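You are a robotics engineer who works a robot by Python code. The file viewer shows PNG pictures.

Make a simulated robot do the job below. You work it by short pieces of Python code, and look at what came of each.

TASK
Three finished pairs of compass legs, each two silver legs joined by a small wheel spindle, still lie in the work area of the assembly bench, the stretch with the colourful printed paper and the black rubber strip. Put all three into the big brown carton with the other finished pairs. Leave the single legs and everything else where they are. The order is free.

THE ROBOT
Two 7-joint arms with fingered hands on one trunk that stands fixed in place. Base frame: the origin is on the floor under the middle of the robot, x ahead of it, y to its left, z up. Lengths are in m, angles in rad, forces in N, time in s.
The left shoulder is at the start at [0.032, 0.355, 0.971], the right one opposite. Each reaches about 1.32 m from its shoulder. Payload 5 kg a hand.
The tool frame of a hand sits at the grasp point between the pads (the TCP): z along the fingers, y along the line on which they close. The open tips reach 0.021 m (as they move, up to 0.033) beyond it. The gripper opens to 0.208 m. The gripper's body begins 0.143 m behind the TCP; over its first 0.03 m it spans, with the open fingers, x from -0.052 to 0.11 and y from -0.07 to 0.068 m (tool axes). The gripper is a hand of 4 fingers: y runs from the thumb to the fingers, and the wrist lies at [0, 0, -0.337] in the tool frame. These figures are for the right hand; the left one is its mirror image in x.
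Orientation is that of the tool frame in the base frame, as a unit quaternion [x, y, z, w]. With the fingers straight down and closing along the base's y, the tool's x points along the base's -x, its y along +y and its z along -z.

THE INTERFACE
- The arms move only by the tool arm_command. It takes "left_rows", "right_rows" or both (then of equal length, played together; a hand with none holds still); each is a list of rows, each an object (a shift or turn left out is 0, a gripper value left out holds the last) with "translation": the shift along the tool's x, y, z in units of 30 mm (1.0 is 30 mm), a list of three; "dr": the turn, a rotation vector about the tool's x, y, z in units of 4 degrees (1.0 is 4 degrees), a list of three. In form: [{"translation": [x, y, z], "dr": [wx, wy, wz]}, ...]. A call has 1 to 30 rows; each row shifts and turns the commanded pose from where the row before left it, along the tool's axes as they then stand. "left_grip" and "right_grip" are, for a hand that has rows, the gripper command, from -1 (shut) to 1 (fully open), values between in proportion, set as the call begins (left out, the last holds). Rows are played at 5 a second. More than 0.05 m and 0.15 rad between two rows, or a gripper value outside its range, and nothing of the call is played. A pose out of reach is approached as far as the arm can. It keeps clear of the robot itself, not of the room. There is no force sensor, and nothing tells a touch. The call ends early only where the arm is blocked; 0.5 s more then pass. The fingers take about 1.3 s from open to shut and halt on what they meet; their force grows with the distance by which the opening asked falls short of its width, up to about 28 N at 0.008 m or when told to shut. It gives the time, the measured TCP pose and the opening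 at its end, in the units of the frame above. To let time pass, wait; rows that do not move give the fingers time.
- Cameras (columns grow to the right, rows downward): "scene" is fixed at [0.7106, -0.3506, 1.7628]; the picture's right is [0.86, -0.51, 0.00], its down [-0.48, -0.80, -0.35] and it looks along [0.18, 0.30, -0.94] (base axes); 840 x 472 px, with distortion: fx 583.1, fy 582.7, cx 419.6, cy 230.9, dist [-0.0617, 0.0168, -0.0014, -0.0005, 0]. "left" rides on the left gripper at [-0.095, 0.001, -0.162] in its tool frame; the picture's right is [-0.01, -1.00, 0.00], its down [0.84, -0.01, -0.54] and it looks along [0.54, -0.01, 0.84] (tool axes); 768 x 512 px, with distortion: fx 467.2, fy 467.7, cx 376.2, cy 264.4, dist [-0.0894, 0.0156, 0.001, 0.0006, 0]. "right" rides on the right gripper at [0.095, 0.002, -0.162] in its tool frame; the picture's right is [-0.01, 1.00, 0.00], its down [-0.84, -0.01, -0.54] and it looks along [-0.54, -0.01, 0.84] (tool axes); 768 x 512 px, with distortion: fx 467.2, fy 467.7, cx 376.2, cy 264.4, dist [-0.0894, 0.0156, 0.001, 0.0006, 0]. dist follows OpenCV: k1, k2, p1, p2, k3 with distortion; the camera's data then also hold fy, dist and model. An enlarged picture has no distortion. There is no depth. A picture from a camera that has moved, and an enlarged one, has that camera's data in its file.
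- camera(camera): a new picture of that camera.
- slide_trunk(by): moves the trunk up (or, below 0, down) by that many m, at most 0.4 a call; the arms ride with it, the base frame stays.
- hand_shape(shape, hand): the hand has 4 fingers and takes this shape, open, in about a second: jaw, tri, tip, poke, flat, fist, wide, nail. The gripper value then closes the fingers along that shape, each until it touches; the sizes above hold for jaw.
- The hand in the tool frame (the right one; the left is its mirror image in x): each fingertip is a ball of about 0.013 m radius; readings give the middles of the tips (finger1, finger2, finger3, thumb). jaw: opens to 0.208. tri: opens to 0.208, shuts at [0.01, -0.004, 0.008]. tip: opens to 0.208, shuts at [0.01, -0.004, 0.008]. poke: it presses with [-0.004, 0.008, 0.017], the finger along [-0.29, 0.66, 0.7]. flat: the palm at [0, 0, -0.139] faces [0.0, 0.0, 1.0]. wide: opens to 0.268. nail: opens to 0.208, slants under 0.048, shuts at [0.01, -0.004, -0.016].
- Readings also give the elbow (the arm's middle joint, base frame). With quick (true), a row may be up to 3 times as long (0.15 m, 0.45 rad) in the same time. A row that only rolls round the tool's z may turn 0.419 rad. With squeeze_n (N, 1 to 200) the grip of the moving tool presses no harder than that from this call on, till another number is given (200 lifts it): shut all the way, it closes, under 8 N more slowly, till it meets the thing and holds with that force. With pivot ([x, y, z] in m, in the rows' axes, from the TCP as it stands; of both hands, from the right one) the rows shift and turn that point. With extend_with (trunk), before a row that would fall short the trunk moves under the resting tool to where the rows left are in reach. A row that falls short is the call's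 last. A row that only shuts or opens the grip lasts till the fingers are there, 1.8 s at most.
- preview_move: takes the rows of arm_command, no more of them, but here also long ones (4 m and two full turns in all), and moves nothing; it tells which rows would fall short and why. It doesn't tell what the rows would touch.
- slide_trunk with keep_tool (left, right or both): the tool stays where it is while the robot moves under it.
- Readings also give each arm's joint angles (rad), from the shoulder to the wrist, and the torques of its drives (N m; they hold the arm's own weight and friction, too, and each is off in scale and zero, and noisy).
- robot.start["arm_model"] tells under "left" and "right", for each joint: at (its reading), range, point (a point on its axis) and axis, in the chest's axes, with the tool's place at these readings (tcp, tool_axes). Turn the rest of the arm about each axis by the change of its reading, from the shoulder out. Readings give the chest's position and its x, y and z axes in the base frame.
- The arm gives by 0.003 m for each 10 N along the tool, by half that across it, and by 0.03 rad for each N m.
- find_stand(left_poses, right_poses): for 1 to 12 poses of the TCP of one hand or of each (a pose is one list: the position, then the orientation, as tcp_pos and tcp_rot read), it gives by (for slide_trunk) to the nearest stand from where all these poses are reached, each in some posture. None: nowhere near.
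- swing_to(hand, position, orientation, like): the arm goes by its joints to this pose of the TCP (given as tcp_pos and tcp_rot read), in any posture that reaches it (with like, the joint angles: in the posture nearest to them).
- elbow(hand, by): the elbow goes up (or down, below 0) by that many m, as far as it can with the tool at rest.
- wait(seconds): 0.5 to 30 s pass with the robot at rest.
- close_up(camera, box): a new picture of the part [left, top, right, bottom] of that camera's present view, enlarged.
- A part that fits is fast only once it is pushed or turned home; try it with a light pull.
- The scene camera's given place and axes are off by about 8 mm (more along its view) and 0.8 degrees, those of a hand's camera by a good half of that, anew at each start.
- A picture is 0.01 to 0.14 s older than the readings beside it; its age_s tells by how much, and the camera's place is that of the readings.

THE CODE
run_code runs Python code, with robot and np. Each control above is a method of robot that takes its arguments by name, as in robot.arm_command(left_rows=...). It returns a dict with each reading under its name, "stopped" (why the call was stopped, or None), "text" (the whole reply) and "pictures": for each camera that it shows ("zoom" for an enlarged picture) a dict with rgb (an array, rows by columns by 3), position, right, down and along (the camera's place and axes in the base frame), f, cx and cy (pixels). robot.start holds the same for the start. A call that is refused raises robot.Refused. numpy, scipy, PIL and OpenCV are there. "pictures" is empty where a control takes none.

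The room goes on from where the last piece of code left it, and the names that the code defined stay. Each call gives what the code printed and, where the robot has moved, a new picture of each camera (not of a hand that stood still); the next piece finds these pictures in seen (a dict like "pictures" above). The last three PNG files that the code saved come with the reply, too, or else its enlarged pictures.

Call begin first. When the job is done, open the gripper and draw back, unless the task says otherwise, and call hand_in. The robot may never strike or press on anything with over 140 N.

Request:
begin()

```text
The code runs in /workdir/runs/start0.
time_s: 0.0
left_tcp_pos: [0.7721, 0.2874, 0.9915]
left_tcp_rot: [0.058, 0.998, 0.0, 0.001]
left_opening: 0.2079
left_shape: jaw
left_fingertips: [[-0.0282, 0.1174, 0.0077], [0.0292, 0.1175, 0.0074], [0.0292, -0.1166, 0.0084], [-0.0289, -0.1171, 0.0081]]
left_joint angles: [1.936, 0.527, -1.344, 1.304, -1.389, 2.011, -0.838]
left_joint torques: [58.1, -2.06, 23.76, 1.8, -0.26, 0.04, 0.25]
left_elbow: [0.4619, 0.5853, 1.1213]
right_tcp_pos: [0.576, -0.3524, 1.0374]
right_tcp_rot: [0.06, 0.998, 0.001, 0.001]
right_opening: 0.2079
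right_shape: jaw
right_fingertips: [[0.0298, 0.1163, 0.0093], [-0.029, 0.1158, 0.0089], [-0.0287, -0.1168, 0.0093], [0.0296, -0.1166, 0.008]]
right_joint angles: [-0.236, 2.56, 0.63, 1.778, -0.635, 1.485, 2.33]
right_joint torques: [35.4, 8.29, 17.42, -24.06, 0.46, 0.07, 0.27]
right_elbow: [0.1823, -0.6183, 1.3851]
trunk travel left (down, up): [-0.35, 0.271]
chest position: [0.0111, 0.0003, 0.9709]
chest axes: [[0.9988, 0.0, -0.0481], [0.0, 1.0, 0.0], [0.0481, 0.0, 0.9988]]
at 0 s; pictures: scene, right, left
```

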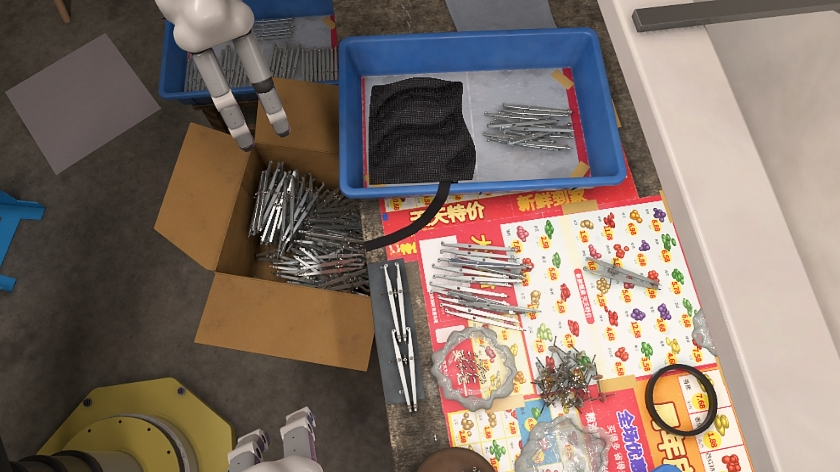

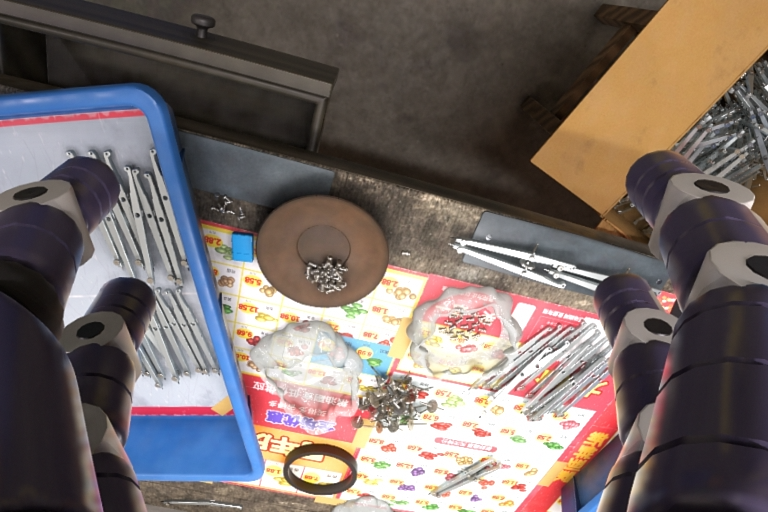

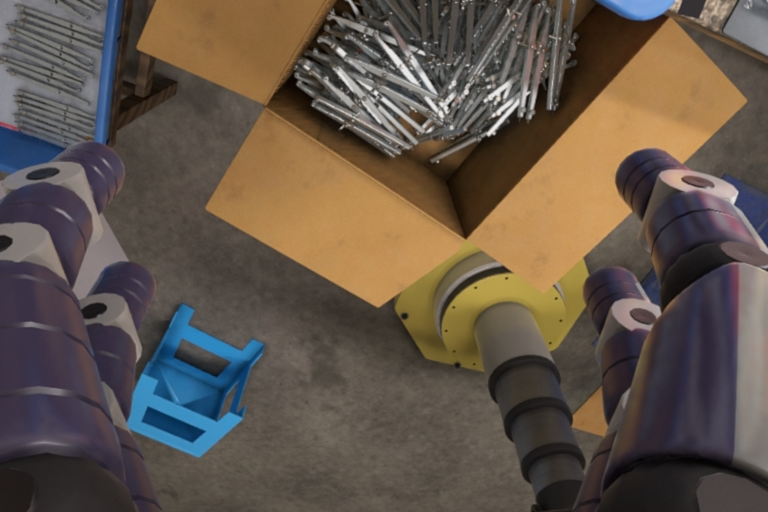

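```python
import json
print(robot.start.keys())
for k,v in robot.start['pictures'].items():
    print(k,{a:(b if a!='rgb' else b.shape) for a,b in v.items()})
print(robot.start['arm_model'])
r1=robot.close_up(camera='scene',box=[340,240,480,430])
r2=robot.close_up(camera='scene',box=[560,220,700,320])
r3=robot.close_up(camera='scene',box=[410,220,560,350])
```

```text
dict_keys(['stopped', 'text', 'time_s', 'left_tcp_pos', 'left_tcp_rot', 'left_opening', 'left_shape', 'left_fingertips', 'left_joint angles', 'left_joint torques', 'left_elbow', 'right_tcp_pos', 'right_tcp_rot', 'right_opening', 'right_shape', 'right_fingertips', 'right_joint angles', 'right_joint torques', 'right_elbow', 'trunk travel left (down, up)', 'chest position', 'chest axes', 'pictures', 'arm_model'])
scene {'position': array([ 0.7106, -0.3506,  1.7628]), 'right': array([ 0.8575, -0.5144,  0.    ]), 'down': array([-0.4817, -0.803 , -0.3509]), 'along': array([ 0.1805,  0.3009, -0.9364]), 'f': 583.1, 'cx': 419.6, 'cy': 230.9, 'fy': 582.7, 'dist': array([-0.0617,  0.0168, -0.0014, -0.0005,  0.    ]), 'model': 'radial', 'age_s': 0.099, 'rgb': (472, 840, 3)}
right {'position': array([ 0.4827, -0.3415,  1.198 ]), 'right': array([0.1314, 0.9913, 0.0014]), 'down': array([ 0.8353, -0.1115,  0.5385]), 'along': array([ 0.5339, -0.0696, -0.8426]), 'f': 467.2, 'cx': 376.2, 'cy': 264.4, 'fy': 467.7, 'dist': array([-0.0894,  0.0156,  0.001 ,  0.0006,  0.    ]), 'model': 'radial', 'age_s': 0.096, 'rgb': (512, 768, 3)}
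left {'position': array([0.8662, 0.2761, 1.1534]), 'right': array([-1.022e-01, -9.948e-01,  5.000e-04]), 'down': array([-0.8382,  0.0864,  0.5384]), 'along': array([-0.5356,  0.0546, -0.8427]), 'f': 467.2, 'cx': 376.2, 'cy': 264.4, 'fy': 467.7, 'dist': array([-0.0894,  0.0156,  0.001 ,  0.0006,  0.    ]), 'model': 'radial', 'age_s': 0.112, 'rgb': (512, 768, 3)}
{'left': {'at': [1.93627, 0.52779, -1.34338, 1.30428, -1.38928, 2.00992, -0.83846], 'range': [[-1.15192, 2.96706], [-0.40143, 2.56563], [-2.56563, 2.56563], [0.03491, 2.51327], [-2.86234, 2.86234], [-2.00713, 2.00713], [-3.00197, 3.00197]], 'point': [[0.02, 0.2686, 0.0], [0.02, 0.3553, 0.0], [0.1434, 0.4323, 0.0472], [0.4453, 0.5806, 0.1717], [0.5573, 0.5047, 0.2473], [0.7418, 0.2874, 0.3924], [0.7445, 0.2873, 0.3375]], 'axis': [[0.0, -1.0, 0.0], [-0.3574, 0.0, 0.9339], [-0.8069, -0.5036, -0.3088], [0.4543, -0.1948, -0.8693], [-0.5768, 0.6794, -0.4536], [0.7498, 0.6607, 0.0362], [-0.0483, 0.0001, 0.9988]], 'slides': [False, False, False, False, False, False, False], 'tcp': [0.7581, 0.2873, 0.0556], 'tool_axes': [[-0.992, 0.1165, -0.048], [0.1163, 0.9932, 0.0055], [0.0483, -0.0001, -0.9988]]}, 'right': {'at': [-0.23597, 2.56005, 0.62989, 1.77919, -0.6353, 1.48545, 2.32967], 'range': [[-1.15192, 2.96706], [-0.40143, 2.56563], [-2.56563, 2.56563], [0.03491, 2.51327], [-2.86234, 2.86234], [-2.00713, 2.00713], [-3.00197, 3.00197]], 'point': [[0.02, -0.2686, 0.0], [0.02, -0.3553, 0.0], [0.0499, -0.4393, 0.1242], [0.1516, -0.617, 0.4187], [0.2861, -0.5436, 0.4424], [0.5428, -0.3532, 0.428], [0.5455, -0.3532, 0.373]], 'axis': [[0.0, -1.0, 0.0], [-0.9723, 0.0, 0.2339], [0.1954, -0.5494, 0.8124], [-0.4689, 0.6752, 0.5694], [0.8023, 0.5952, -0.0451], [-0.5966, 0.802, -0.0288], [0.0494, 0.0009, -0.9988]], 'slides': [False, False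, False, False, False, False, False], 'tcp': [0.5594, -0.3529, 0.0912], 'tool_axes': [[-0.9918, 0.1184, -0.049], [0.1182, 0.993, 0.0067], [0.0494, 0.0009, -0.9988]]}}
at 0 s; pictures: 002_zoom.png, 003_zoom.png, 004_zoom.png
```

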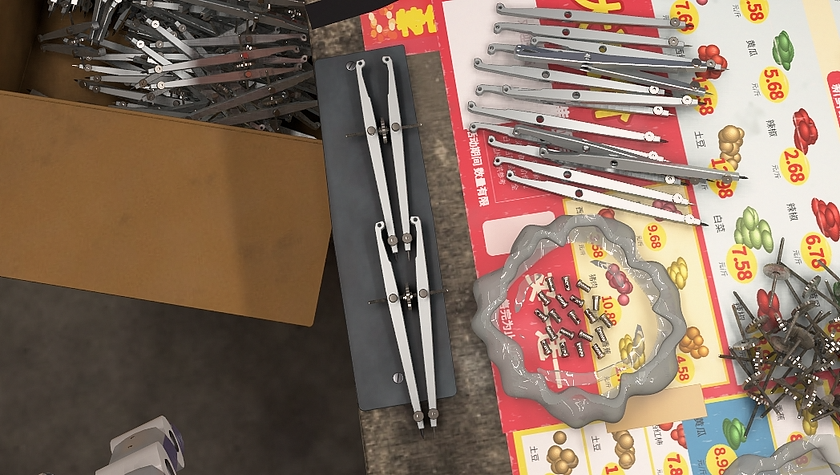

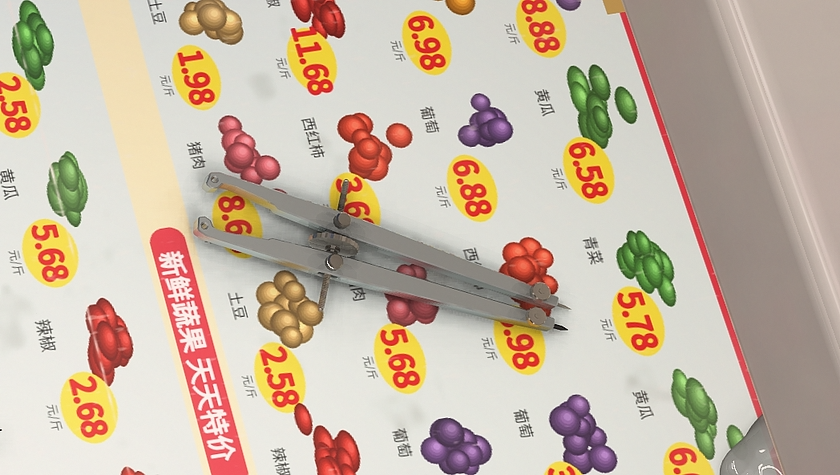

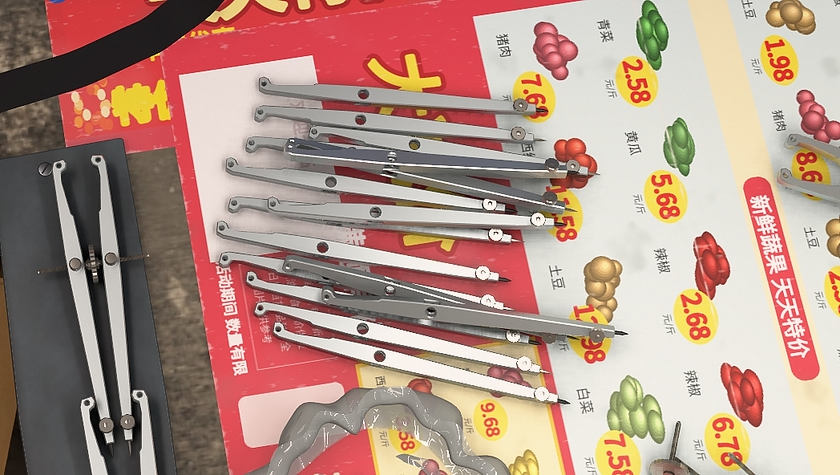

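```python
import cv2
from PIL import Image
from scipy.spatial.transform import Rotation as R
np.set_printoptions(precision=4,suppress=True)
def ray(p,u,v):
    fy=p.get('fy',p['f'])
    if p.get('dist') is not None and np.any(p['dist']):
        K=np.array([[p['f'],0,p['cx']],[0,fy,p['cy']],[0,0,1]])
        x,y=cv2.undistortPoints(np.array([[[u,v]]],float),K,np.array(p['dist']))[0,0]
    else:
        x,y=(u-p['cx'])/p['f'],(v-p['cy'])/fy
    d=np.array(p['right'])*x+np.array(p['down'])*y+np.array(p['along'])
    return np.array(p['position']),d/np.linalg.norm(d)
def onz(p,u,v,z):
    o,d=ray(p,u,v); return o+d*(z-o[2])/d[2]
def proj(p,X):
    X=np.array(X,float)-p['position']
    c=np.array([X@p['right'],X@p['down'],X@p['along']])
    fy=p.get('fy',p['f'])
    K=np.array([[p['f'],0,p['cx']],[0,fy,p['cy']],[0,0,1]])
    d=np.array(p['dist']) if p.get('dist') is not None else np.zeros(5)
    return cv2.projectPoints(c[None],np.zeros(3),np.zeros(3),K,d)[0][0,0]
def tri(obs):
    A=np.zeros((3,3));b=np.zeros(3);L=[]
    for p,u,v in obs:
        o,d=ray(p,u,v);M=np.eye(3)-np.outer(d,d);A+=M;b+=M@o;L.append((o,M))
    X=np.linalg.solve(A,b)
    return X,[round(float(np.linalg.norm(M@(X-o))),4) for o,M in L]
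Z1=r1['pictures']['zoom'];Z2=r2['pictures']['zoom'];Z3=r3['pictures']['zoom']
print({a:b for a,b in Z1.items() if a!='rgb'})
ra=robot.close_up(camera='right',box=[430,190,690,360])['pictures']['zoom']
rb=robot.close_up(camera='right',box=[400,420,540,512])['pictures']['zoom']
rc=robot.close_up(camera='scene',box=[140,60,420,390])['pictures']['zoom']
```

```text
{'position': array([ 0.7106, -0.3506,  1.7628]), 'right': array([ 0.8575, -0.5144,  0.    ]), 'down': array([-0.4817, -0.803 , -0.3509]), 'along': array([ 0.1805,  0.3009, -0.9364]), 'f': 1440.7, 'cx': 443.7, 'cy': -22.6, 'age_s': 0.099}
at 0 s; pictures: 005_zoom.png, 006_zoom.png, 007_zoom.png
```

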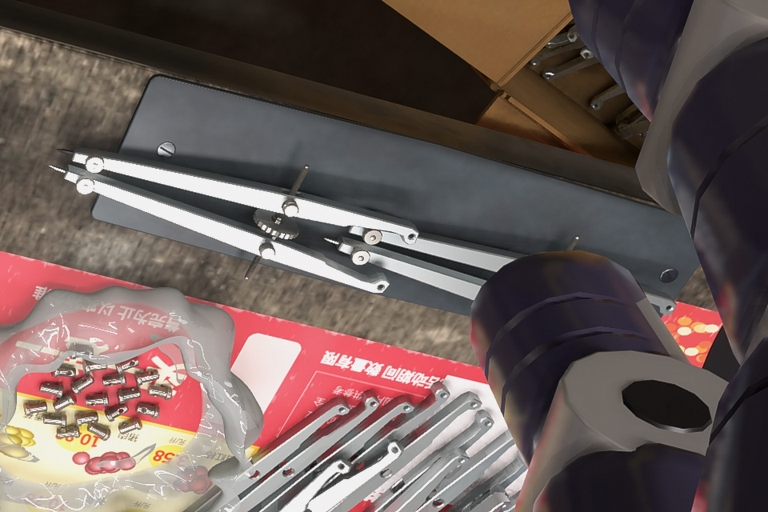

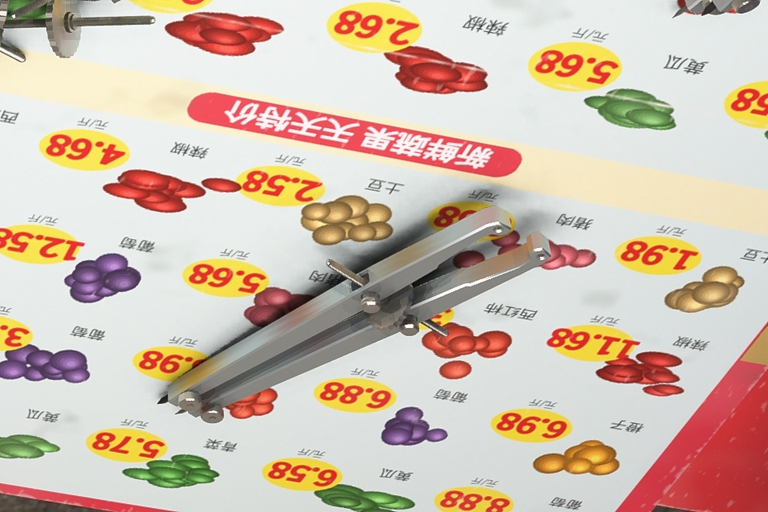

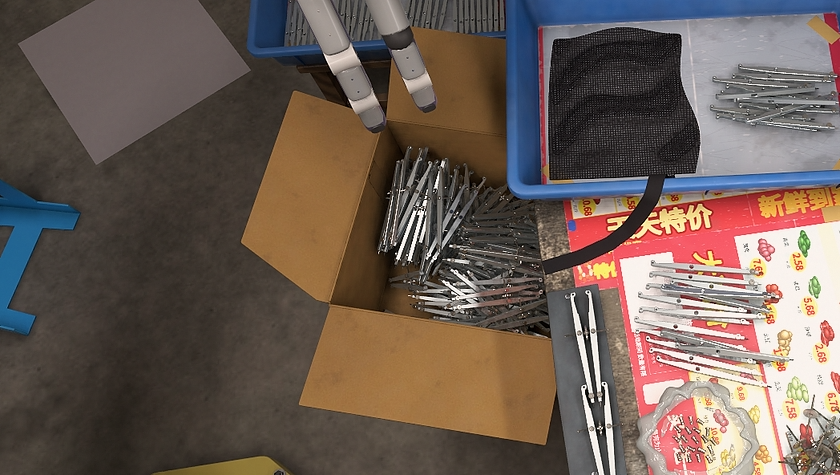

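```python
S=robot.start['pictures']['scene'];RR=robot.start['pictures']['right'];LL=robot.start['pictures']['left']
print('screw1',tri([(Z1,398,378),(ra,166,149)]))
print('screw2',tri([(Z1,351,66),(ra,669,275)]))
print('B knob L',tri([(Z1,418,416),(ra,95,163)]))
print('B knob R',tri([(Z1,433,414),(ra,85,186)]))
print('B piv L',tri([(Z1,393,298),(ra,291,208)]))
print('B piv R',tri([(Z1,424,294),(ra,268,251)]))
print('B hole L',tri([(Z1,381,225),(ra,411,237)]))
print('B hole R',tri([(Z1,414,220),(ra,381,286)]))
print('A knob L',tri([(Z1,393,241),(ra,373,237)]))
print('A knob R',tri([(Z1,407,239),(ra,361,258)]))
print('C hole1',tri([(Z2,213,180),(rb,542,257)]))
print('C hole2',tri([(Z2,204,225),(rb,498,229)]))
print('C piv1',tri([(Z2,343,220),(rb,409,327)]))
print('C piv2',tri([(Z2,334,261),(rb,369,302)]))
print('C knob1',tri([(Z2,541,291),(rb,213,414)]))
print('C knob2',tri([(Z2,537,317),(rb,190,403)]))
print('paper 5.68',tri([(Z2,399,358),(rb,225,277)]))
print('paper 6.88',tri([(Z2,471,188),(rb,353,394)]))
print('carton corner near',tri([(S,217,271),(LL,466,239)]))
print('carton corner far',tri([(S,254,143),(LL,266,106)]))
print('flap',tri([(S,154,229),(LL,378,307)]),tri([(S,190,123),(LL,206,208)]),tri([(S,194,342),(LL,541,291)]),tri([(S,366,371),(LL,746,101),(RR,531,160)]))
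```

```text
screw1 (array([ 0.7286, -0.2596,  0.7831]), [0.0021, 0.0021])
screw2 (array([ 0.8098, -0.0619,  0.7821]), [0.0029, 0.0029])
B knob L (array([ 0.7276, -0.2867,  0.7888]), [0.0027, 0.0027])
B knob R (array([ 0.7366, -0.2906,  0.7891]), [0.0027, 0.0027])
B piv L (array([ 0.7515, -0.2161,  0.7957]), [0.0008, 0.0008])
B piv R (array([ 0.7704, -0.2237,  0.7943]), [0.0013, 0.0013])
B hole L (array([ 0.7692, -0.1712,  0.7965]), [0.0002, 0.0002])
B hole R (array([ 0.7901, -0.18  ,  0.7966]), [0.0005, 0.0005])
A knob L (array([ 0.7709, -0.1835,  0.7917]), [0.0001, 0.0001])
A knob R (array([ 0.7797, -0.1872,  0.7919]), [0.0001, 0.0001])
C hole1 (array([ 1.1277, -0.2355,  0.783 ]), [0.0021, 0.0021])
C hole2 (array([ 1.1146, -0.2478,  0.7819]), [0.002, 0.002])
C piv1 (array([ 1.1613, -0.2731,  0.7802]), [0.0021, 0.0021])
C piv2 (array([ 1.149 , -0.2842,  0.7791]), [0.0022, 0.0022])
C knob1 (array([ 1.2114, -0.3329,  0.7728]), [0.0019, 0.0019])
C knob2 (array([ 1.2033, -0.3398,  0.7734]), [0.0017, 0.0017])
paper 5.68 (array([ 1.1528, -0.3253,  0.7652]), [0.0016, 0.0016])
paper 6.88 (array([ 1.2179, -0.2878,  0.766 ]), [0.0029, 0.0029])
carton corner near (array([0.5199, 0.1802, 0.562 ]), [0.0007, 0.0007])
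carton corner far (array([0.7272, 0.4379, 0.5339]), [0.0056, 0.0056])
flap (array([0.4474, 0.3159, 0.61  ]), [0.0005, 0.0005]) (array([0.6159, 0.5369, 0.5812]), [0.0019, 0.0019]) (array([0.4157, 0.0626, 0.5652]), [0.001, 0.001]) (array([ 0.7052, -0.1666,  0.6039]), [0.0147, 0.0094, 0.0158])
at 0 s; pictures: none, as the robot has not moved
```

```python
def downR(yang):
    # tool y at base azimuth yang (deg), z straight down
    y=np.array([np.cos(np.radians(yang)),np.sin(np.radians(yang)),0]);z=np.array([0,0,-1.]);x=np.cross(y,z)
    return R.from_matrix(np.array([x,y,z]).T)
def pose(p,Rm): return [float(a) for a in p]+[float(a) for a in Rm.as_quat()]
for nm,p,angs in [('B',[0.755,-0.235,0.78],[157,-23]),('A',[0.80,-0.13,0.78],[157,-23]),('C',[1.17,-0.295,0.775],[42,222]),('box',[0.66,0.2,0.5],[157,-23,42,90])]:
    for a in angs:
        try:
            r=robot.find_stand(right_poses=[pose(p,downR(a))])
            print(nm,a,r['text'])
        except Exception as e: print(nm,a,e)
```

```text
B 157 by: 0.0
B -23 by: 0.0
A 157 by: 0.0
A -23 by: 0.0
C 42 by: None
C 222 by: None
box 157 by: -0.3
box -23 by: -0.3
box 42 by: -0.3
box 90 by: -0.3
at 0 s; pictures: scene
```

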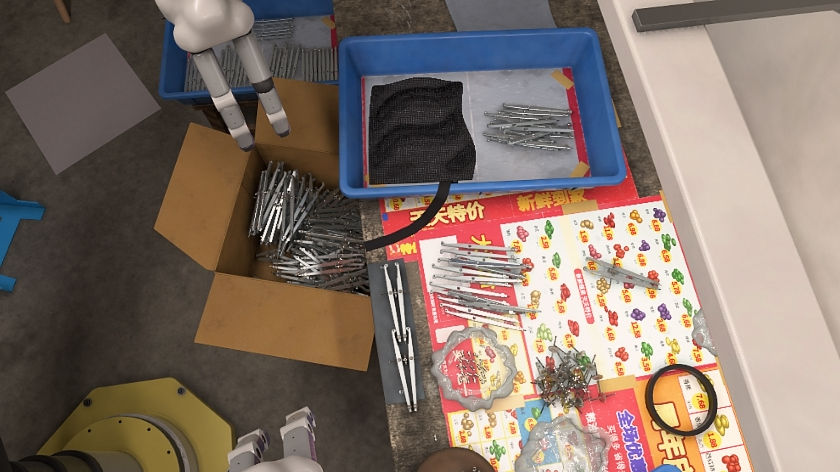

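```python
def fs(p,Rm):
    r=robot.find_stand(right_poses=[pose(p,Rm)]);return r['by']
for x in [1.0,1.04,1.08,1.12,1.15]:
    print(x,fs([x,-0.295,0.775],downR(42)))
pC=[1.168,-0.295,0.775]
for th in [10,20,30,40,50]:
    a=fs(pC,R.from_rotvec(np.radians(-th)*np.array([0,1,0]))*downR(42))
    ax=np.array([np.cos(np.radians(132)),np.sin(np.radians(132)),0])
    ay=np.array([np.cos(np.radians(42)),np.sin(np.radians(42)),0])
    Rb=R.from_rotvec(np.radians(-th)*ay)*downR(42)
    b=fs(pC,Rb)
    print(th,'lean about base y',a,'about closing axis',b,Rb.as_matrix()[:,2])
```

```text
1.0 None
1.04 None
1.08 None
1.12 None
1.15 None
10 lean about base y None about closing axis None [ 0.1162 -0.129  -0.9848]
20 lean about base y None about closing axis None [ 0.2289 -0.2542 -0.9397]
30 lean about base y None about closing axis None [ 0.3346 -0.3716 -0.866 ]
40 lean about base y 0.0 about closing axis None [ 0.4301 -0.4777 -0.766 ]
50 lean about base y -0.1 about closing axis None [ 0.5126 -0.5693 -0.6428]
at 0 s; pictures: scene
```

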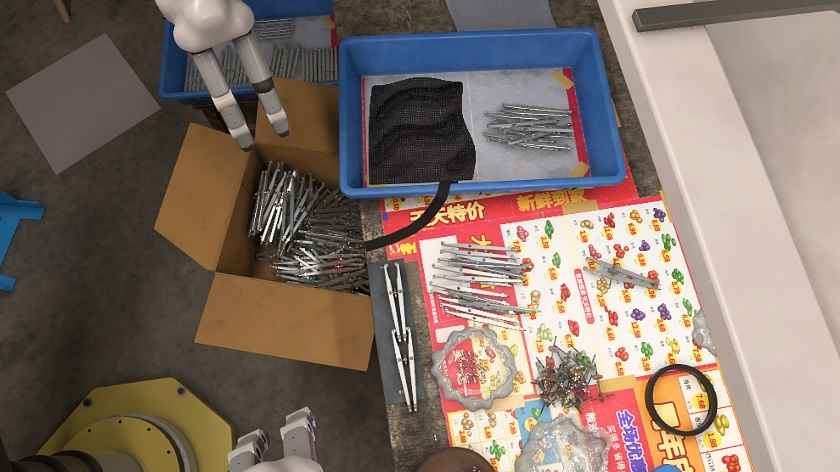

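```python
st=dict(robot.start)
def upd(r):
    for k,v in r.items():
        if k not in('pictures','text'): st[k]=v
    return r
def cur(h): return np.array(st[h+'_tcp_pos'],float),R.from_quat(st[h+'_tcp_rot'])
def mkrows(p0,R0,p1,R1,step=0.03,astep=0.1,nmin=1):
    p1=np.array(p1,float)
    rv=(R0.inv()*R1).as_rotvec()
    n=max(nmin,int(np.ceil(np.linalg.norm(p1-p0)/step-1e-6)),int(np.ceil(np.linalg.norm(rv)/astep-1e-6)))
    rows=[]
    for i in range(n):
        Ri=R0*R.from_rotvec(rv*i/n)
        rows.append({'translation':[float(a) for a in Ri.inv().apply((p1-p0)/n)/0.03],'dr':[float(a) for a in np.degrees(rv/n)/4]})
    return rows
def show(h):
    p,Rm=cur(h);M=Rm.as_matrix()
    print(h,'t',st['time_s'],'p',p,'yaz %.1f'%np.degrees(np.arctan2(M[1,1],M[0,1])),'z',M[:,2],'open',st[h+'_opening'],'elbow',st[h+'_elbow'],'q',st[h+'_joint angles'],'stopped',st.get('stopped'))
def move(h,p1,R1=None,step=0.03,astep=0.1,grip=None,nmin=1,**kw):
    p0,R0=cur(h)
    if R1 is None:R1=R0
    rows=mkrows(p0,R0,p1,R1,step,astep,nmin)
    for i in range(0,len(rows),30):
        a={h+'_rows':rows[i:i+30]}
        if grip is not None:a[h+'_grip']=float(grip)
        r=upd(robot.arm_command(**a,**kw))
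        if r['stopped']: print('STOPPED',r['text']);break
    show(h);return r
def prev(h,p1,R1=None):
    p0,R0=cur(h)
    if R1 is None:R1=R0
    rows=mkrows(p0,R0,p1,R1,0.04,0.12)
    if len(rows)>30: rows=mkrows(p0,R0,p1,R1,10,10,30)
    r=robot.preview_move(**{h+'_rows':rows});print(r['text']);return r
def pic(c): return robot.camera(camera=c)['pictures'][c]
def zoom(c,box): return robot.close_up(camera=c,box=[int(b) for b in box])['pictures']['zoom']
r=upd(robot.hand_shape(shape='nail',hand='right'));print(r['text'])
print('bin rim',[onz(S,u,v,0.87) for u,v in[(340,40),(340,195),(625,180)]])
print('corner3',tri([(LL,668,14),(RR,601,216)]))
prev('left',[0.80,0.29,1.09])
```

```text
time_s: 0.9
left_tcp_pos: [0.7722, 0.2873, 0.9915]
left_tcp_rot: [0.058, 0.998, 0.0, 0.001]
left_opening: 0.2079
left_shape: jaw
left_fingertips: [[-0.0282, 0.1174, 0.0077], [0.0292, 0.1175, 0.0074], [0.0292, -0.1166, 0.0084], [-0.0289, -0.1171, 0.0081]]
left_joint angles: [1.936, 0.527, -1.344, 1.304, -1.389, 2.011, -0.838]
left_joint torques: [59.5, -2.07, 24.34, 3.5, -0.36, 0.28, 0.34]
left_elbow: [0.4619, 0.5853, 1.1213]
right_tcp_pos: [0.576, -0.3524, 1.0374]
right_tcp_rot: [0.06, 0.998, 0.001, 0.001]
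right_opening: 0.2079
right_shape: nail
right_fingertips: [[0.0298, 0.1163, 0.0093], [-0.029, 0.1158, 0.0089], [-0.0287, -0.1168, 0.0093], [0.0296, -0.1166, 0.008]]
right_joint angles: [-0.236, 2.56, 0.63, 1.778, -0.635, 1.485, 2.33]
right_joint torques: [35.2, 8.68, 17.57, -24.13, 0.46, 0.09, 0.32]
right_elbow: [0.1823, -0.6183, 1.3851]
trunk travel left (down, up): [-0.35, 0.271]
chest position: [0.0111, 0.0003, 0.9709]
chest axes: [[0.9988, 0.0, -0.0482], [0.0, 1.0, 0.0], [0.0482, 0.0, 0.9988]]
bin rim [array([0.9515, 0.3415, 0.87  ]), array([0.8014, 0.06  , 0.87  ]), array([ 1.2306, -0.1645,  0.87  ])]
corner3 (array([ 0.8141, -0.049 ,  0.5955]), [0.011, 0.011])
every row is in reach
left fingertips at the last pose, as now bent (base frame): [[0.843, 0.403, 1.082], [0.785, 0.41, 1.082], [0.758, 0.177, 1.082], [0.815, 0.171, 1.082]]
at 1 s; pictures: scene
```

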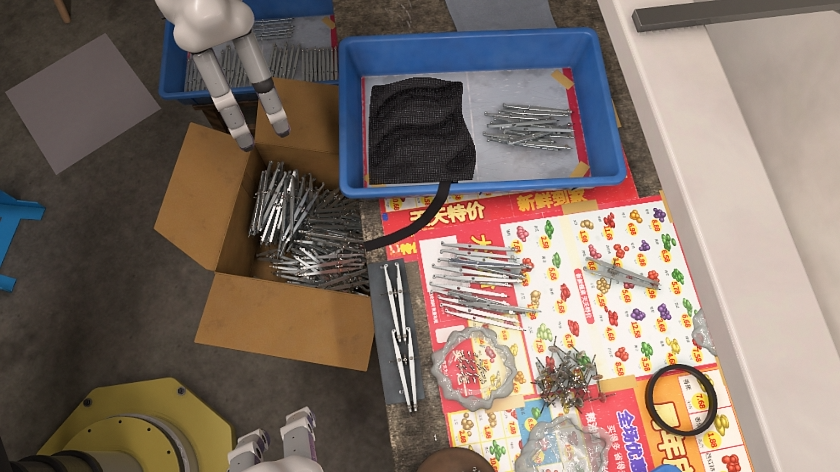

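```python
def lean(az,th):
    # lean the fingers toward base azimuth az by th degrees
    return R.from_rotvec(np.radians(th)*np.array([np.sin(np.radians(az)),-np.cos(np.radians(az)),0]))
print((lean(0,25)*downR(90)).as_matrix()[:,2])
Rl=lean(0,22)*downR(83)
prev('left',[0.72,0.26,1.0],Rl)
r=move('left',[0.72,0.26,1.0],Rl)
L2=pic('left')
def grip(h,g,n=1,**kw):
    r=upd(robot.arm_command(**{h+'_rows':[{}]*n,h+'_grip':float(g)},**kw));print('open',r[h+'_opening'],r[h+'_fingertips'],r['stopped']);return r
def gv(w): return w/0.104-1
r=grip('right',gv(0.04))
```

```text
[ 0.4226  0.     -0.9063]
every row is in reach
left fingertips at the last pose, as now bent (base frame): [[0.763, 0.373, 1.009], [0.709, 0.38, 0.987], [0.683, 0.148, 0.977], [0.736, 0.14, 0.998]]
left t 2.4 p [0.7182 0.2597 1.    ] yaz 83.5 z [ 0.3719  0.0008 -0.9283] open 0.208 elbow [0.3995, 0.6607, 1.1487] q [2.058, 0.71, -1.429, 1.813, -1.485, 1.733, -0.579] stopped None
open 0.0381 [[0.0291, 0.0317, -0.0157], [-0.0289, 0.0321, -0.0164], [-0.0293, -0.0316, -0.0152], [0.0287, -0.0318, -0.0153]] None
at 6 s; pictures: scene, right, left
```

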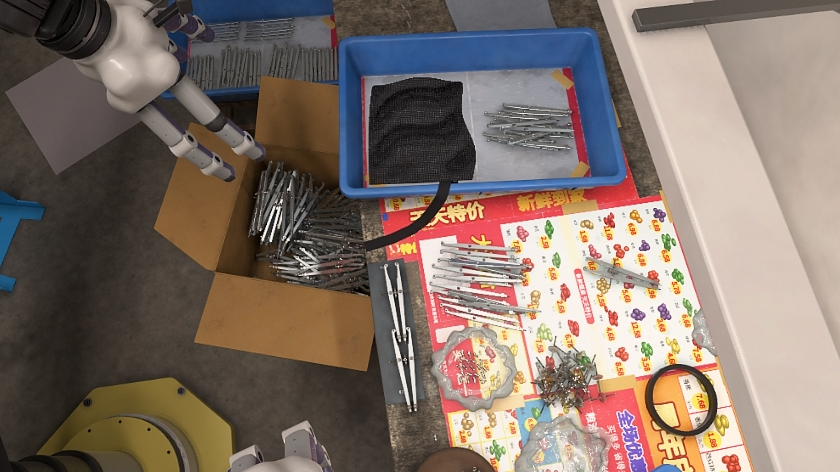

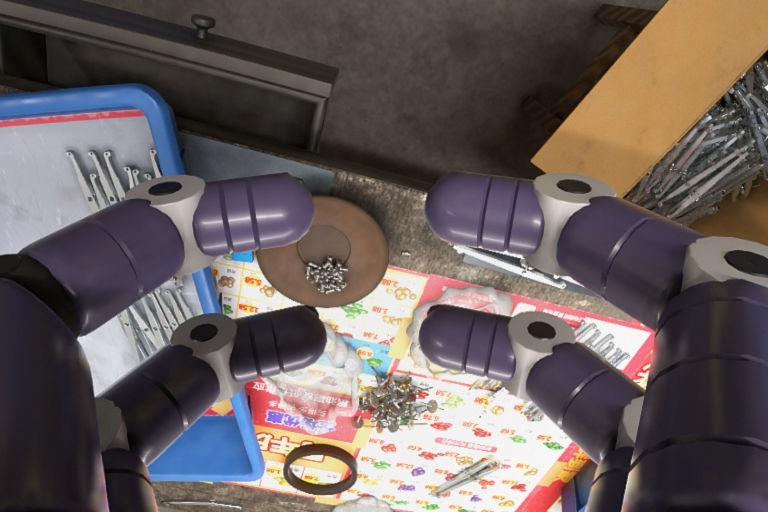

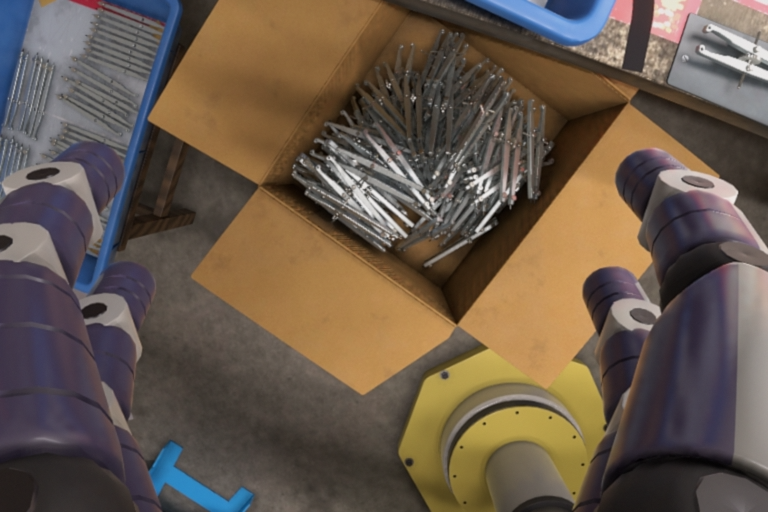

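```python
a=zoom('right',[220,160,520,390])
Lz=zoom('left',[250,10,650,330])
print('corners',tri([(LL,466,239),(L2,457,324),(S,217,271)]),tri([(LL,266,106),(L2,259,185),(S,254,143)]),tri([(LL,668,14),(L2,630,102)]))
print('flaps',tri([(LL,378,307),(L2,363,394),(S,154,229)]),tri([(LL,206,208),(L2,191,275),(S,190,123)]),tri([(LL,541,291),(L2,546,388),(S,194,342)]),tri([(LL,746,101),(L2,720,177),(S,366,371)]))
print('bottom',tri([(LL,447,181),(L2,441,287)]),'leg',tri([(LL,432,161),(L2,426,265)]))
Ls=Image.fromarray(LL['rgb']).crop((270,0,670,260)).resize((1200,780),Image.BICUBIC);Ls.save('ll.png')
Image.fromarray(a['rgb']).save('a.png');Image.fromarray(Lz['rgb']).save('lz.png')
```

```text
corners (array([0.5249, 0.1815, 0.5596]), [0.0052, 0.0108, 0.0059]) (array([0.737 , 0.4328, 0.5502]), [0.0025, 0.0162, 0.0146]) (array([ 0.8073, -0.0343,  0.6112]), [0.0013, 0.0013])
flaps (array([0.4519, 0.3181, 0.6057]), [0.0068, 0.0115, 0.0051]) (array([0.6276, 0.5317, 0.5919]), [0.0056, 0.0173, 0.012]) (array([0.4199, 0.0626, 0.5631]), [0.0037, 0.009, 0.0055]) (array([ 0.6996, -0.1716,  0.5804]), [0.0027, 0.0087, 0.0064])
bottom (array([0.5608, 0.1916, 0.4385]), [0.0011, 0.0011]) leg (array([0.6011, 0.2145, 0.4473]), [0.0001, 0.0001])
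at 6 s; pictures: ll.png, a.png, lz.png
```

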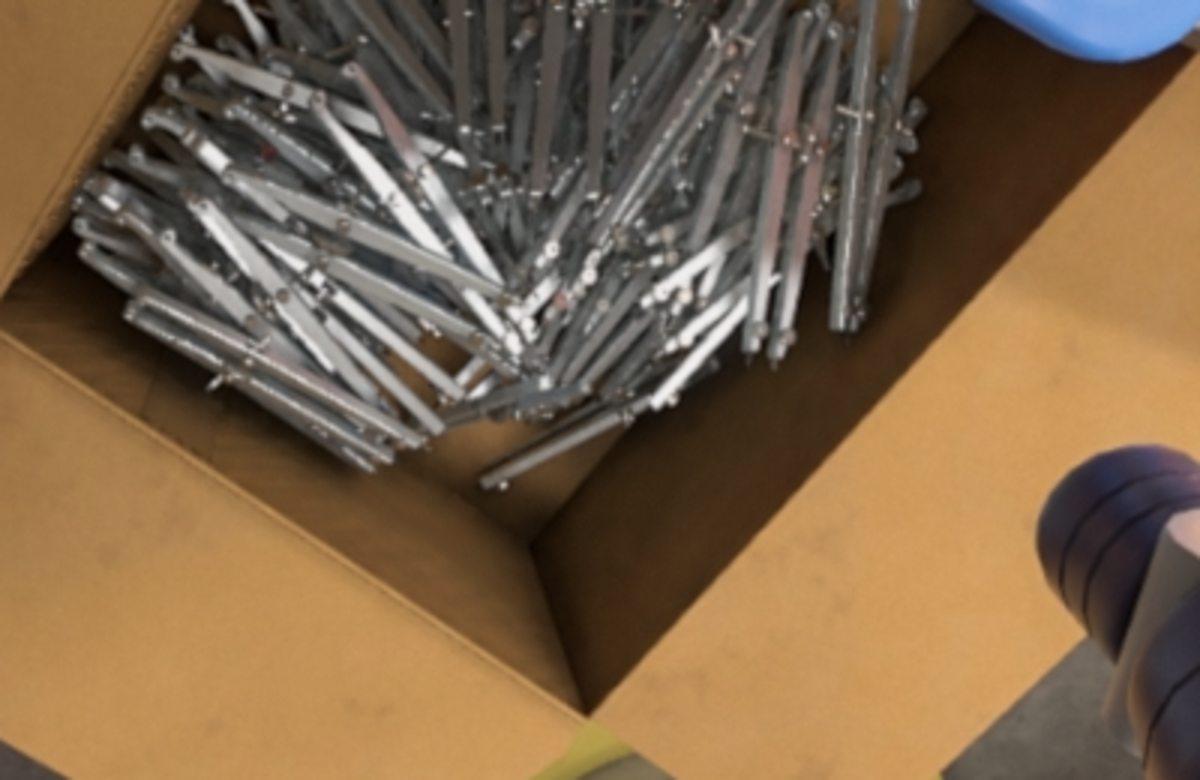

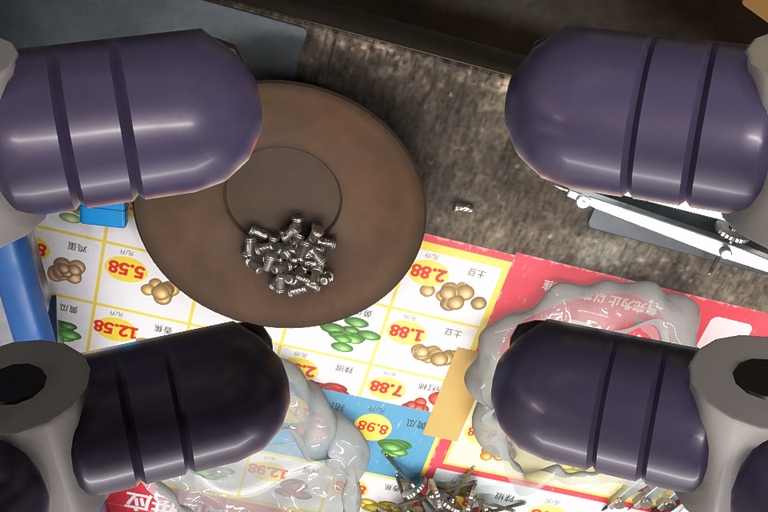

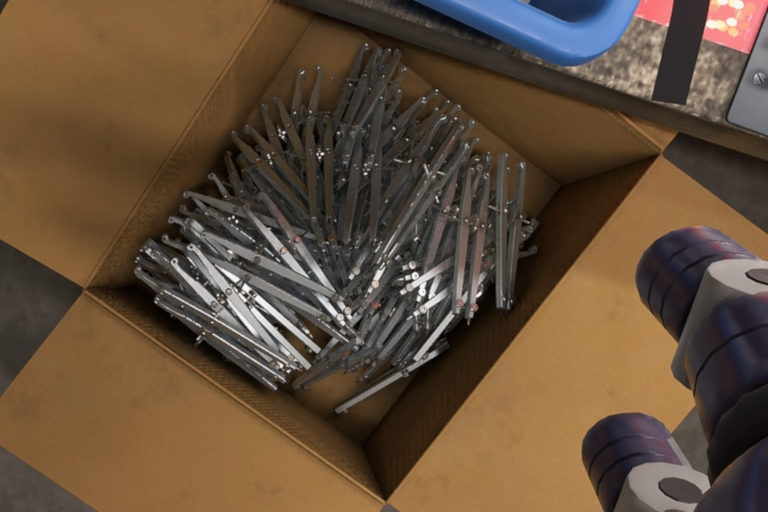

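```python
Rl=lean(0,10)*downR(190)
r=prev('left',[0.58,0.62,1.08],Rl)
if 'every row' in r['text']: move('left',[0.58,0.62,1.08],Rl)
prev('right',[0.755,-0.24,0.92],downR(157))
prev('right',[0.755,-0.24,0.92],downR(-23))
```

```text
every row is in reach
left fingertips at the last pose, as now bent (base frame): [[0.464, 0.629, 1.051], [0.474, 0.572, 1.053], [0.701, 0.612, 1.094], [0.691, 0.669, 1.092]]
left t 10.0 p [0.5827 0.6203 1.0806] yaz -169.8 z [ 0.1798 -0.0026 -0.9837] open 0.208 elbow [0.1864, 0.8113, 1.1369] q [2.463, 1.18, -1.714, 1.679, -1.251, 2.004, 0.73] stopped None
right hand would fall short: row 10, 11 (row 10: joint 1, 2 at its end (1 is at the shoulder); short by 0.006 m and 0.035 rad; another posture of the arm reaches the last pose; with extend_with the robot looks for a place from which the rows are in reach)
right fingertips at the last pose, as now bent (base frame): [[0.713, -0.254, 0.935], [0.736, -0.201, 0.935], [0.795, -0.226, 0.935], [0.772, -0.279, 0.935]]
right hand would fall short: row 6, 7, 8, 9, 10, 11, 12, 13, 14, 15, 16 (row 6: joint 2, 7 at its end (1 is at the shoulder); short by 0.013 m and 0.105 rad; another posture of the arm reaches the last pose; with extend_with the robot looks for a place from which the rows are in reach)
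right fingertips at the last pose, as now bent (base frame): [[0.794, -0.226, 0.935], [0.772, -0.279, 0.935], [0.713, -0.255, 0.935], [0.735, -0.201, 0.935]]
at 10 s; pictures: scene, left
```

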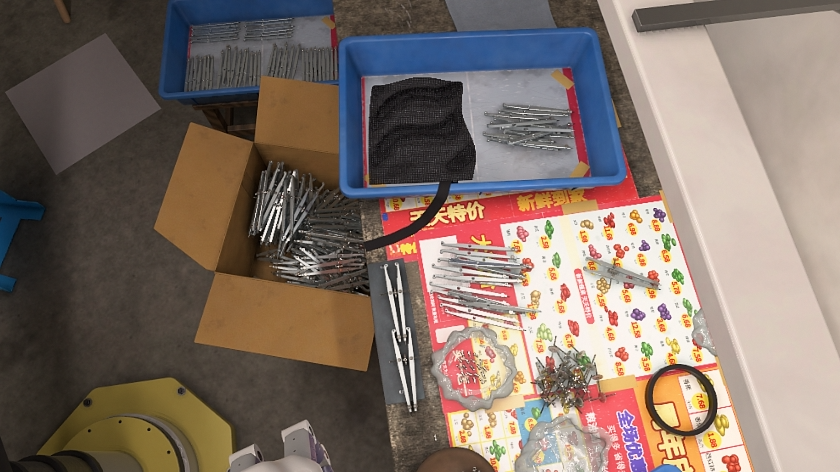

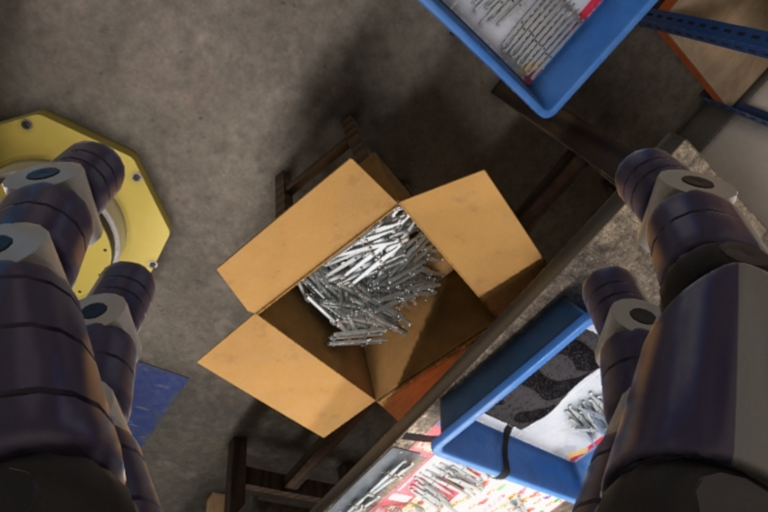

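```python
from scipy.optimize import least_squares
AM=robot.start['arm_model']
def fk(h,q,full=False):
    m=AM[h];Rt=np.eye(3);t=np.zeros(3);pts=[]
    for i in range(7):
        a=np.array(m['axis'][i]);a=a/np.linalg.norm(a);p=np.array(m['point'][i])
        pts.append(Rt@p+t)
        Ri=R.from_rotvec(a*(q[i]-m['at'][i])).as_matrix()
        t=t+Rt@(p-Ri@p);Rt=Rt@Ri
    C=np.array(st['chest axes']).T;c=np.array(st['chest position'])
    P=C@(Rt@np.array(m['tcp'])+t)+c;M=C@Rt@np.array(m['tool_axes']).T
    if full:return P,M,[C@p+c for p in pts]
    return P,M
for h in['left','right']:
    P,M=fk(h,st[h+'_joint angles']);print(P,cur(h)[0],(R.from_matrix(M).inv()*cur(h)[1]).magnitude())
def ik(h,p,Rm,q0,w=0.003):
    rg=np.array(AM[h]['range']);mid=rg.mean(1);half=(rg[:,1]-rg[:,0])/2
    def f(q):
        P,M=fk(h,q)
        return np.r_[P-p,0.3*(R.from_matrix(M)*Rm.inv()).as_rotvec(),w*((q-mid)/half)**3]
    s=least_squares(f,np.clip(q0,rg[:,0]+.01,rg[:,1]-.01),bounds=(rg[:,0],rg[:,1]),max_nfev=60)
    return s.x,np.linalg.norm(s.fun[:6]),np.min(np.minimum(s.x-rg[:,0],rg[:,1]-s.x))
rng=np.random.default_rng(0)
def sols(p,Rm,n=10,h='right'):
    rg=np.array(AM[h]['range']);out=[]
    for i in range(n):
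        q,e,m=ik(h,np.array(p),Rm,rng.uniform(rg[:,0],rg[:,1]))
        if e<0.002 and not any(np.abs(q-o).max()<0.3 for o in out):
            out.append(q);print('  ',np.round(q,2),'margin %.2f'%m,'elbow',np.round(fk(h,q,True)[2][3],2))
    return out
for nm,p,Rm in[('B157',[0.755,-0.24,0.78],downR(157)),('B-23',[0.755,-0.24,0.78],downR(-23)),('box157',[0.70,0.19,0.52],downR(157)),('box lean',[0.70,0.19,0.52],lean(40,20)*downR(130))]:
    print(nm);sols(p,Rm)
```

```text
[0.5817 0.6204 1.079 ] [0.5827 0.6203 1.0806] 0.0027651541611279596
[ 0.5749 -0.3527  1.0352] [ 0.5762 -0.3525  1.0371] 0.00043465883057415203
B157
   [ 1.99  0.57 -1.82  1.57 -1.26  1.54  1.35] margin 0.47 elbow [ 0.45 -0.6   1.12]
   [-1.15  2.57  1.32  1.57 -1.26  1.53  1.35] margin 0.00 elbow [ 0.45 -0.6   1.12]
B-23
   [-1.15  2.57  1.32  1.57  1.88 -1.53  1.35] margin 0.00 elbow [ 0.45 -0.6   1.12]
   [ 1.98  0.58 -1.8   1.57 -1.27  1.54 -1.79] margin 0.46 elbow [ 0.45 -0.6   1.12]
   [ 1.94  0.58 -1.75  1.57  1.84 -1.58  1.36] margin 0.43 elbow [ 0.46 -0.61  1.1 ]
box157
   [ 1.55 -0.15 -1.72  1.12 -1.57  1.42  1.67] margin 0.25 elbow [ 0.53 -0.24  0.93]
box lean
   [ 1.43  0.06 -1.61  1.53 -2.01  1.27  2.4 ] margin 0.46 elbow [ 0.53 -0.35  0.87]
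   [ 1.54  0.05 -1.74  1.53  1.22 -1.16 -0.69] margin 0.45 elbow [ 0.54 -0.34  0.92]
   [ 1.11  0.01 -1.23  1.53  0.82 -1.56 -0.94] margin 0.41 elbow [ 0.48 -0.33  0.73]
at 10 s; pictures: none, as the robot has not moved
```

```python
q0=np.array(st['right_joint angles'])
pT=np.array([0.70,-0.30,1.0]);RT=downR(157)
q1,e,m=ik('right',pT,RT,np.array([1.99,0.57,-1.82,1.57,-1.26,1.54,1.35]));print(q1,e,m)
for s in np.linspace(0,1,11):
    P,M,pts=fk('right',q0+(q1-q0)*s,True);print('%.1f'%s,np.round(P,2),np.round(M[:,2],2),'elbow',np.round(pts[3],2),'wrist',np.round(pts[5],2))
```

```text
[ 2.313   0.6251 -1.8625  1.5103 -1.0281  1.7398  1.2504] 2.1397712663959305e-05 0.2673080982581928
0.0 [ 0.57 -0.35  1.04] [ 0.  0. -1.] elbow [ 0.18 -0.62  1.38] wrist [ 0.57 -0.35  1.37]
0.1 [ 0.56 -0.51  1.08] [ 0.13  0.11 -0.99] elbow [ 0.08 -0.7   1.34] wrist [ 0.52 -0.54  1.42]
0.2 [ 0.52 -0.63  1.08] [ 0.22  0.25 -0.94] elbow [ 0.   -0.77  1.26] wrist [ 0.45 -0.71  1.4 ]
0.3 [ 0.51 -0.69  1.03] [ 0.27  0.4  -0.88] elbow [-0.03 -0.82  1.16] wrist [ 0.42 -0.83  1.33]
0.4 [ 0.52 -0.7   0.97] [ 0.27  0.55 -0.79] elbow [-0.01 -0.86  1.06] wrist [ 0.43 -0.88  1.24]
0.5 [ 0.56 -0.65  0.92] [ 0.2   0.66 -0.73] elbow [ 0.06 -0.87  0.99] wrist [ 0.5  -0.87  1.16]
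0.6 [ 0.61 -0.57  0.89] [ 0.08  0.7  -0.71] elbow [ 0.15 -0.85  0.96] wrist [ 0.58 -0.81  1.13]
0.7 [ 0.65 -0.47  0.9 ] [-0.04  0.66 -0.75] elbow [ 0.25 -0.82  0.97] wrist [ 0.66 -0.69  1.15]
0.8 [ 0.68 -0.38  0.92] [-0.11  0.52 -0.85] elbow [ 0.33 -0.77  1.03] wrist [ 0.71 -0.56  1.2 ]
0.9 [ 0.69 -0.32  0.95] [-0.1   0.29 -0.95] elbow [ 0.37 -0.7   1.13] wrist [ 0.72 -0.42  1.27]
1.0 [ 0.7 -0.3  1. ] [ 0.  0. -1.] elbow [ 0.37 -0.62  1.24] wrist [ 0.7  -0.3   1.34]
at 10 s; pictures: none, as the robot has not moved
```

```python
r=upd(robot.slide_trunk(by=0.12));print(r['chest position'],r['chest axes'],r['trunk travel left (down, up)']);show('right');show('left')
pT=np.array([0.68,-0.32,1.12])
q1,e,m=ik('right',pT,RT,q1);print(q1,e,m)
try:
    r=upd(robot.swing_to(hand='right',position=[float(a) for a in pT],orientation=[float(a) for a in RT.as_quat()],like=[float(a) for a in q1]));print(r['text'])
except robot.Refused as ex: print('refused',ex)
```

```text
[0.0022, 0.0001, 1.0895] [[1.0, 0.0, -0.0091], [0.0, 1.0, 0.0], [0.0091, 0.0, 1.0]] [-0.47, 0.151]
right t 12.0 p [ 0.5757 -0.3531  1.1564] yaz 83.1 z [ 0.0001  0.002  -1.    ] open 0.0381 elbow [0.1831, -0.6179, 1.4997] q [-0.297, 2.562, 0.642, 1.756, -0.642, 1.496, 2.327] stopped None
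left t 12.0 p [0.5819 0.6208 1.1994] yaz -170.0 z [ 0.1781  0.0012 -0.984 ] open 0.208 elbow [0.1856, 0.8129, 1.257] q [2.388, 1.164, -1.681, 1.656, -1.269, 2.012, 0.719] stopped None
[ 2.2921  0.665  -1.8743  1.5443 -1.0269  1.7437  1.2428] 2.1225055232321765e-05 0.2634506452591372
refused it found no way there; nothing moved
at 12 s; pictures: scene, right, left
```

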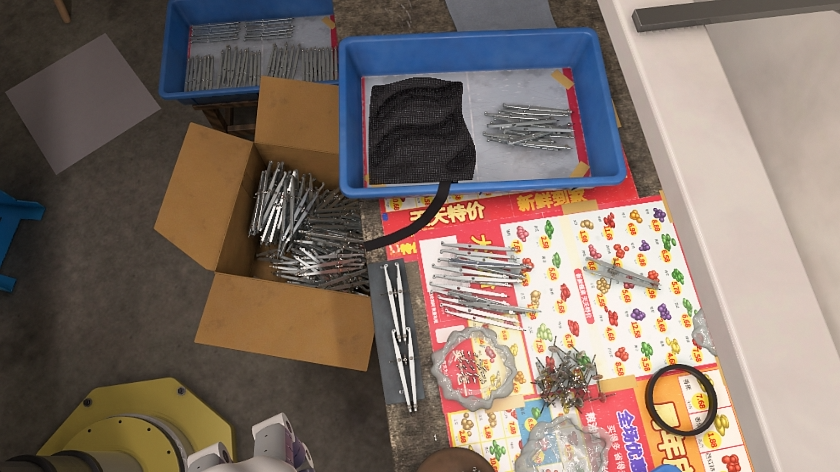

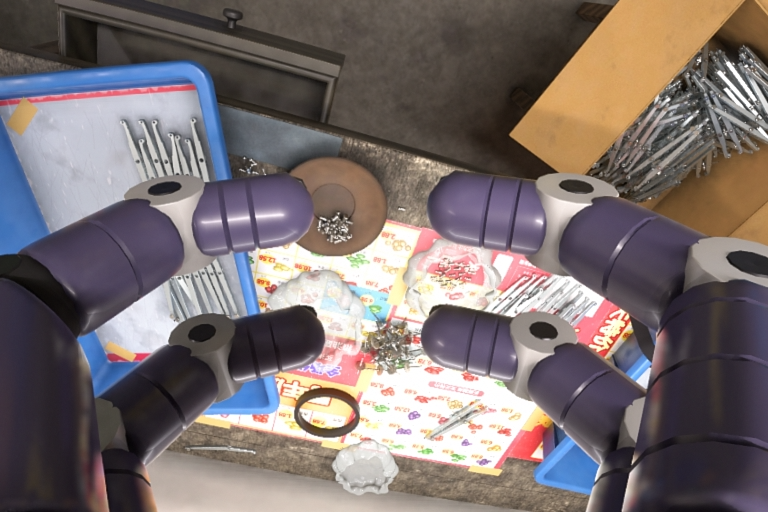

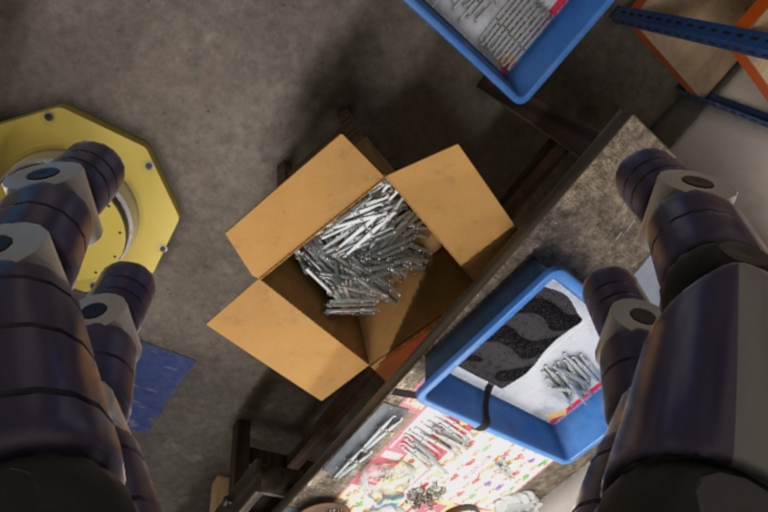

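```python
pl,Rl0=cur('left')
Rl=lean(-100,35)*downR(170)
r=prev('left',[0.55,0.45,1.28],Rl)
if 'every row' in r['text']: move('left',[0.55,0.45,1.28],Rl)
```

```text
every row is in reach
left fingertips at the last pose, as now bent (base frame): [[0.438, 0.489, 1.258], [0.43, 0.442, 1.291], [0.66, 0.402, 1.291], [0.668, 0.448, 1.258]]
left t 14.2 p [0.5491 0.4504 1.2812] yaz 170.1 z [-0.098  -0.5657 -0.8188] open 0.208 elbow [0.2286, 0.7818, 1.2774] q [2.316, 1.066, -1.634, 1.454, -0.63, 1.904, 0.595] stopped None
at 14 s; pictures: scene, left
```

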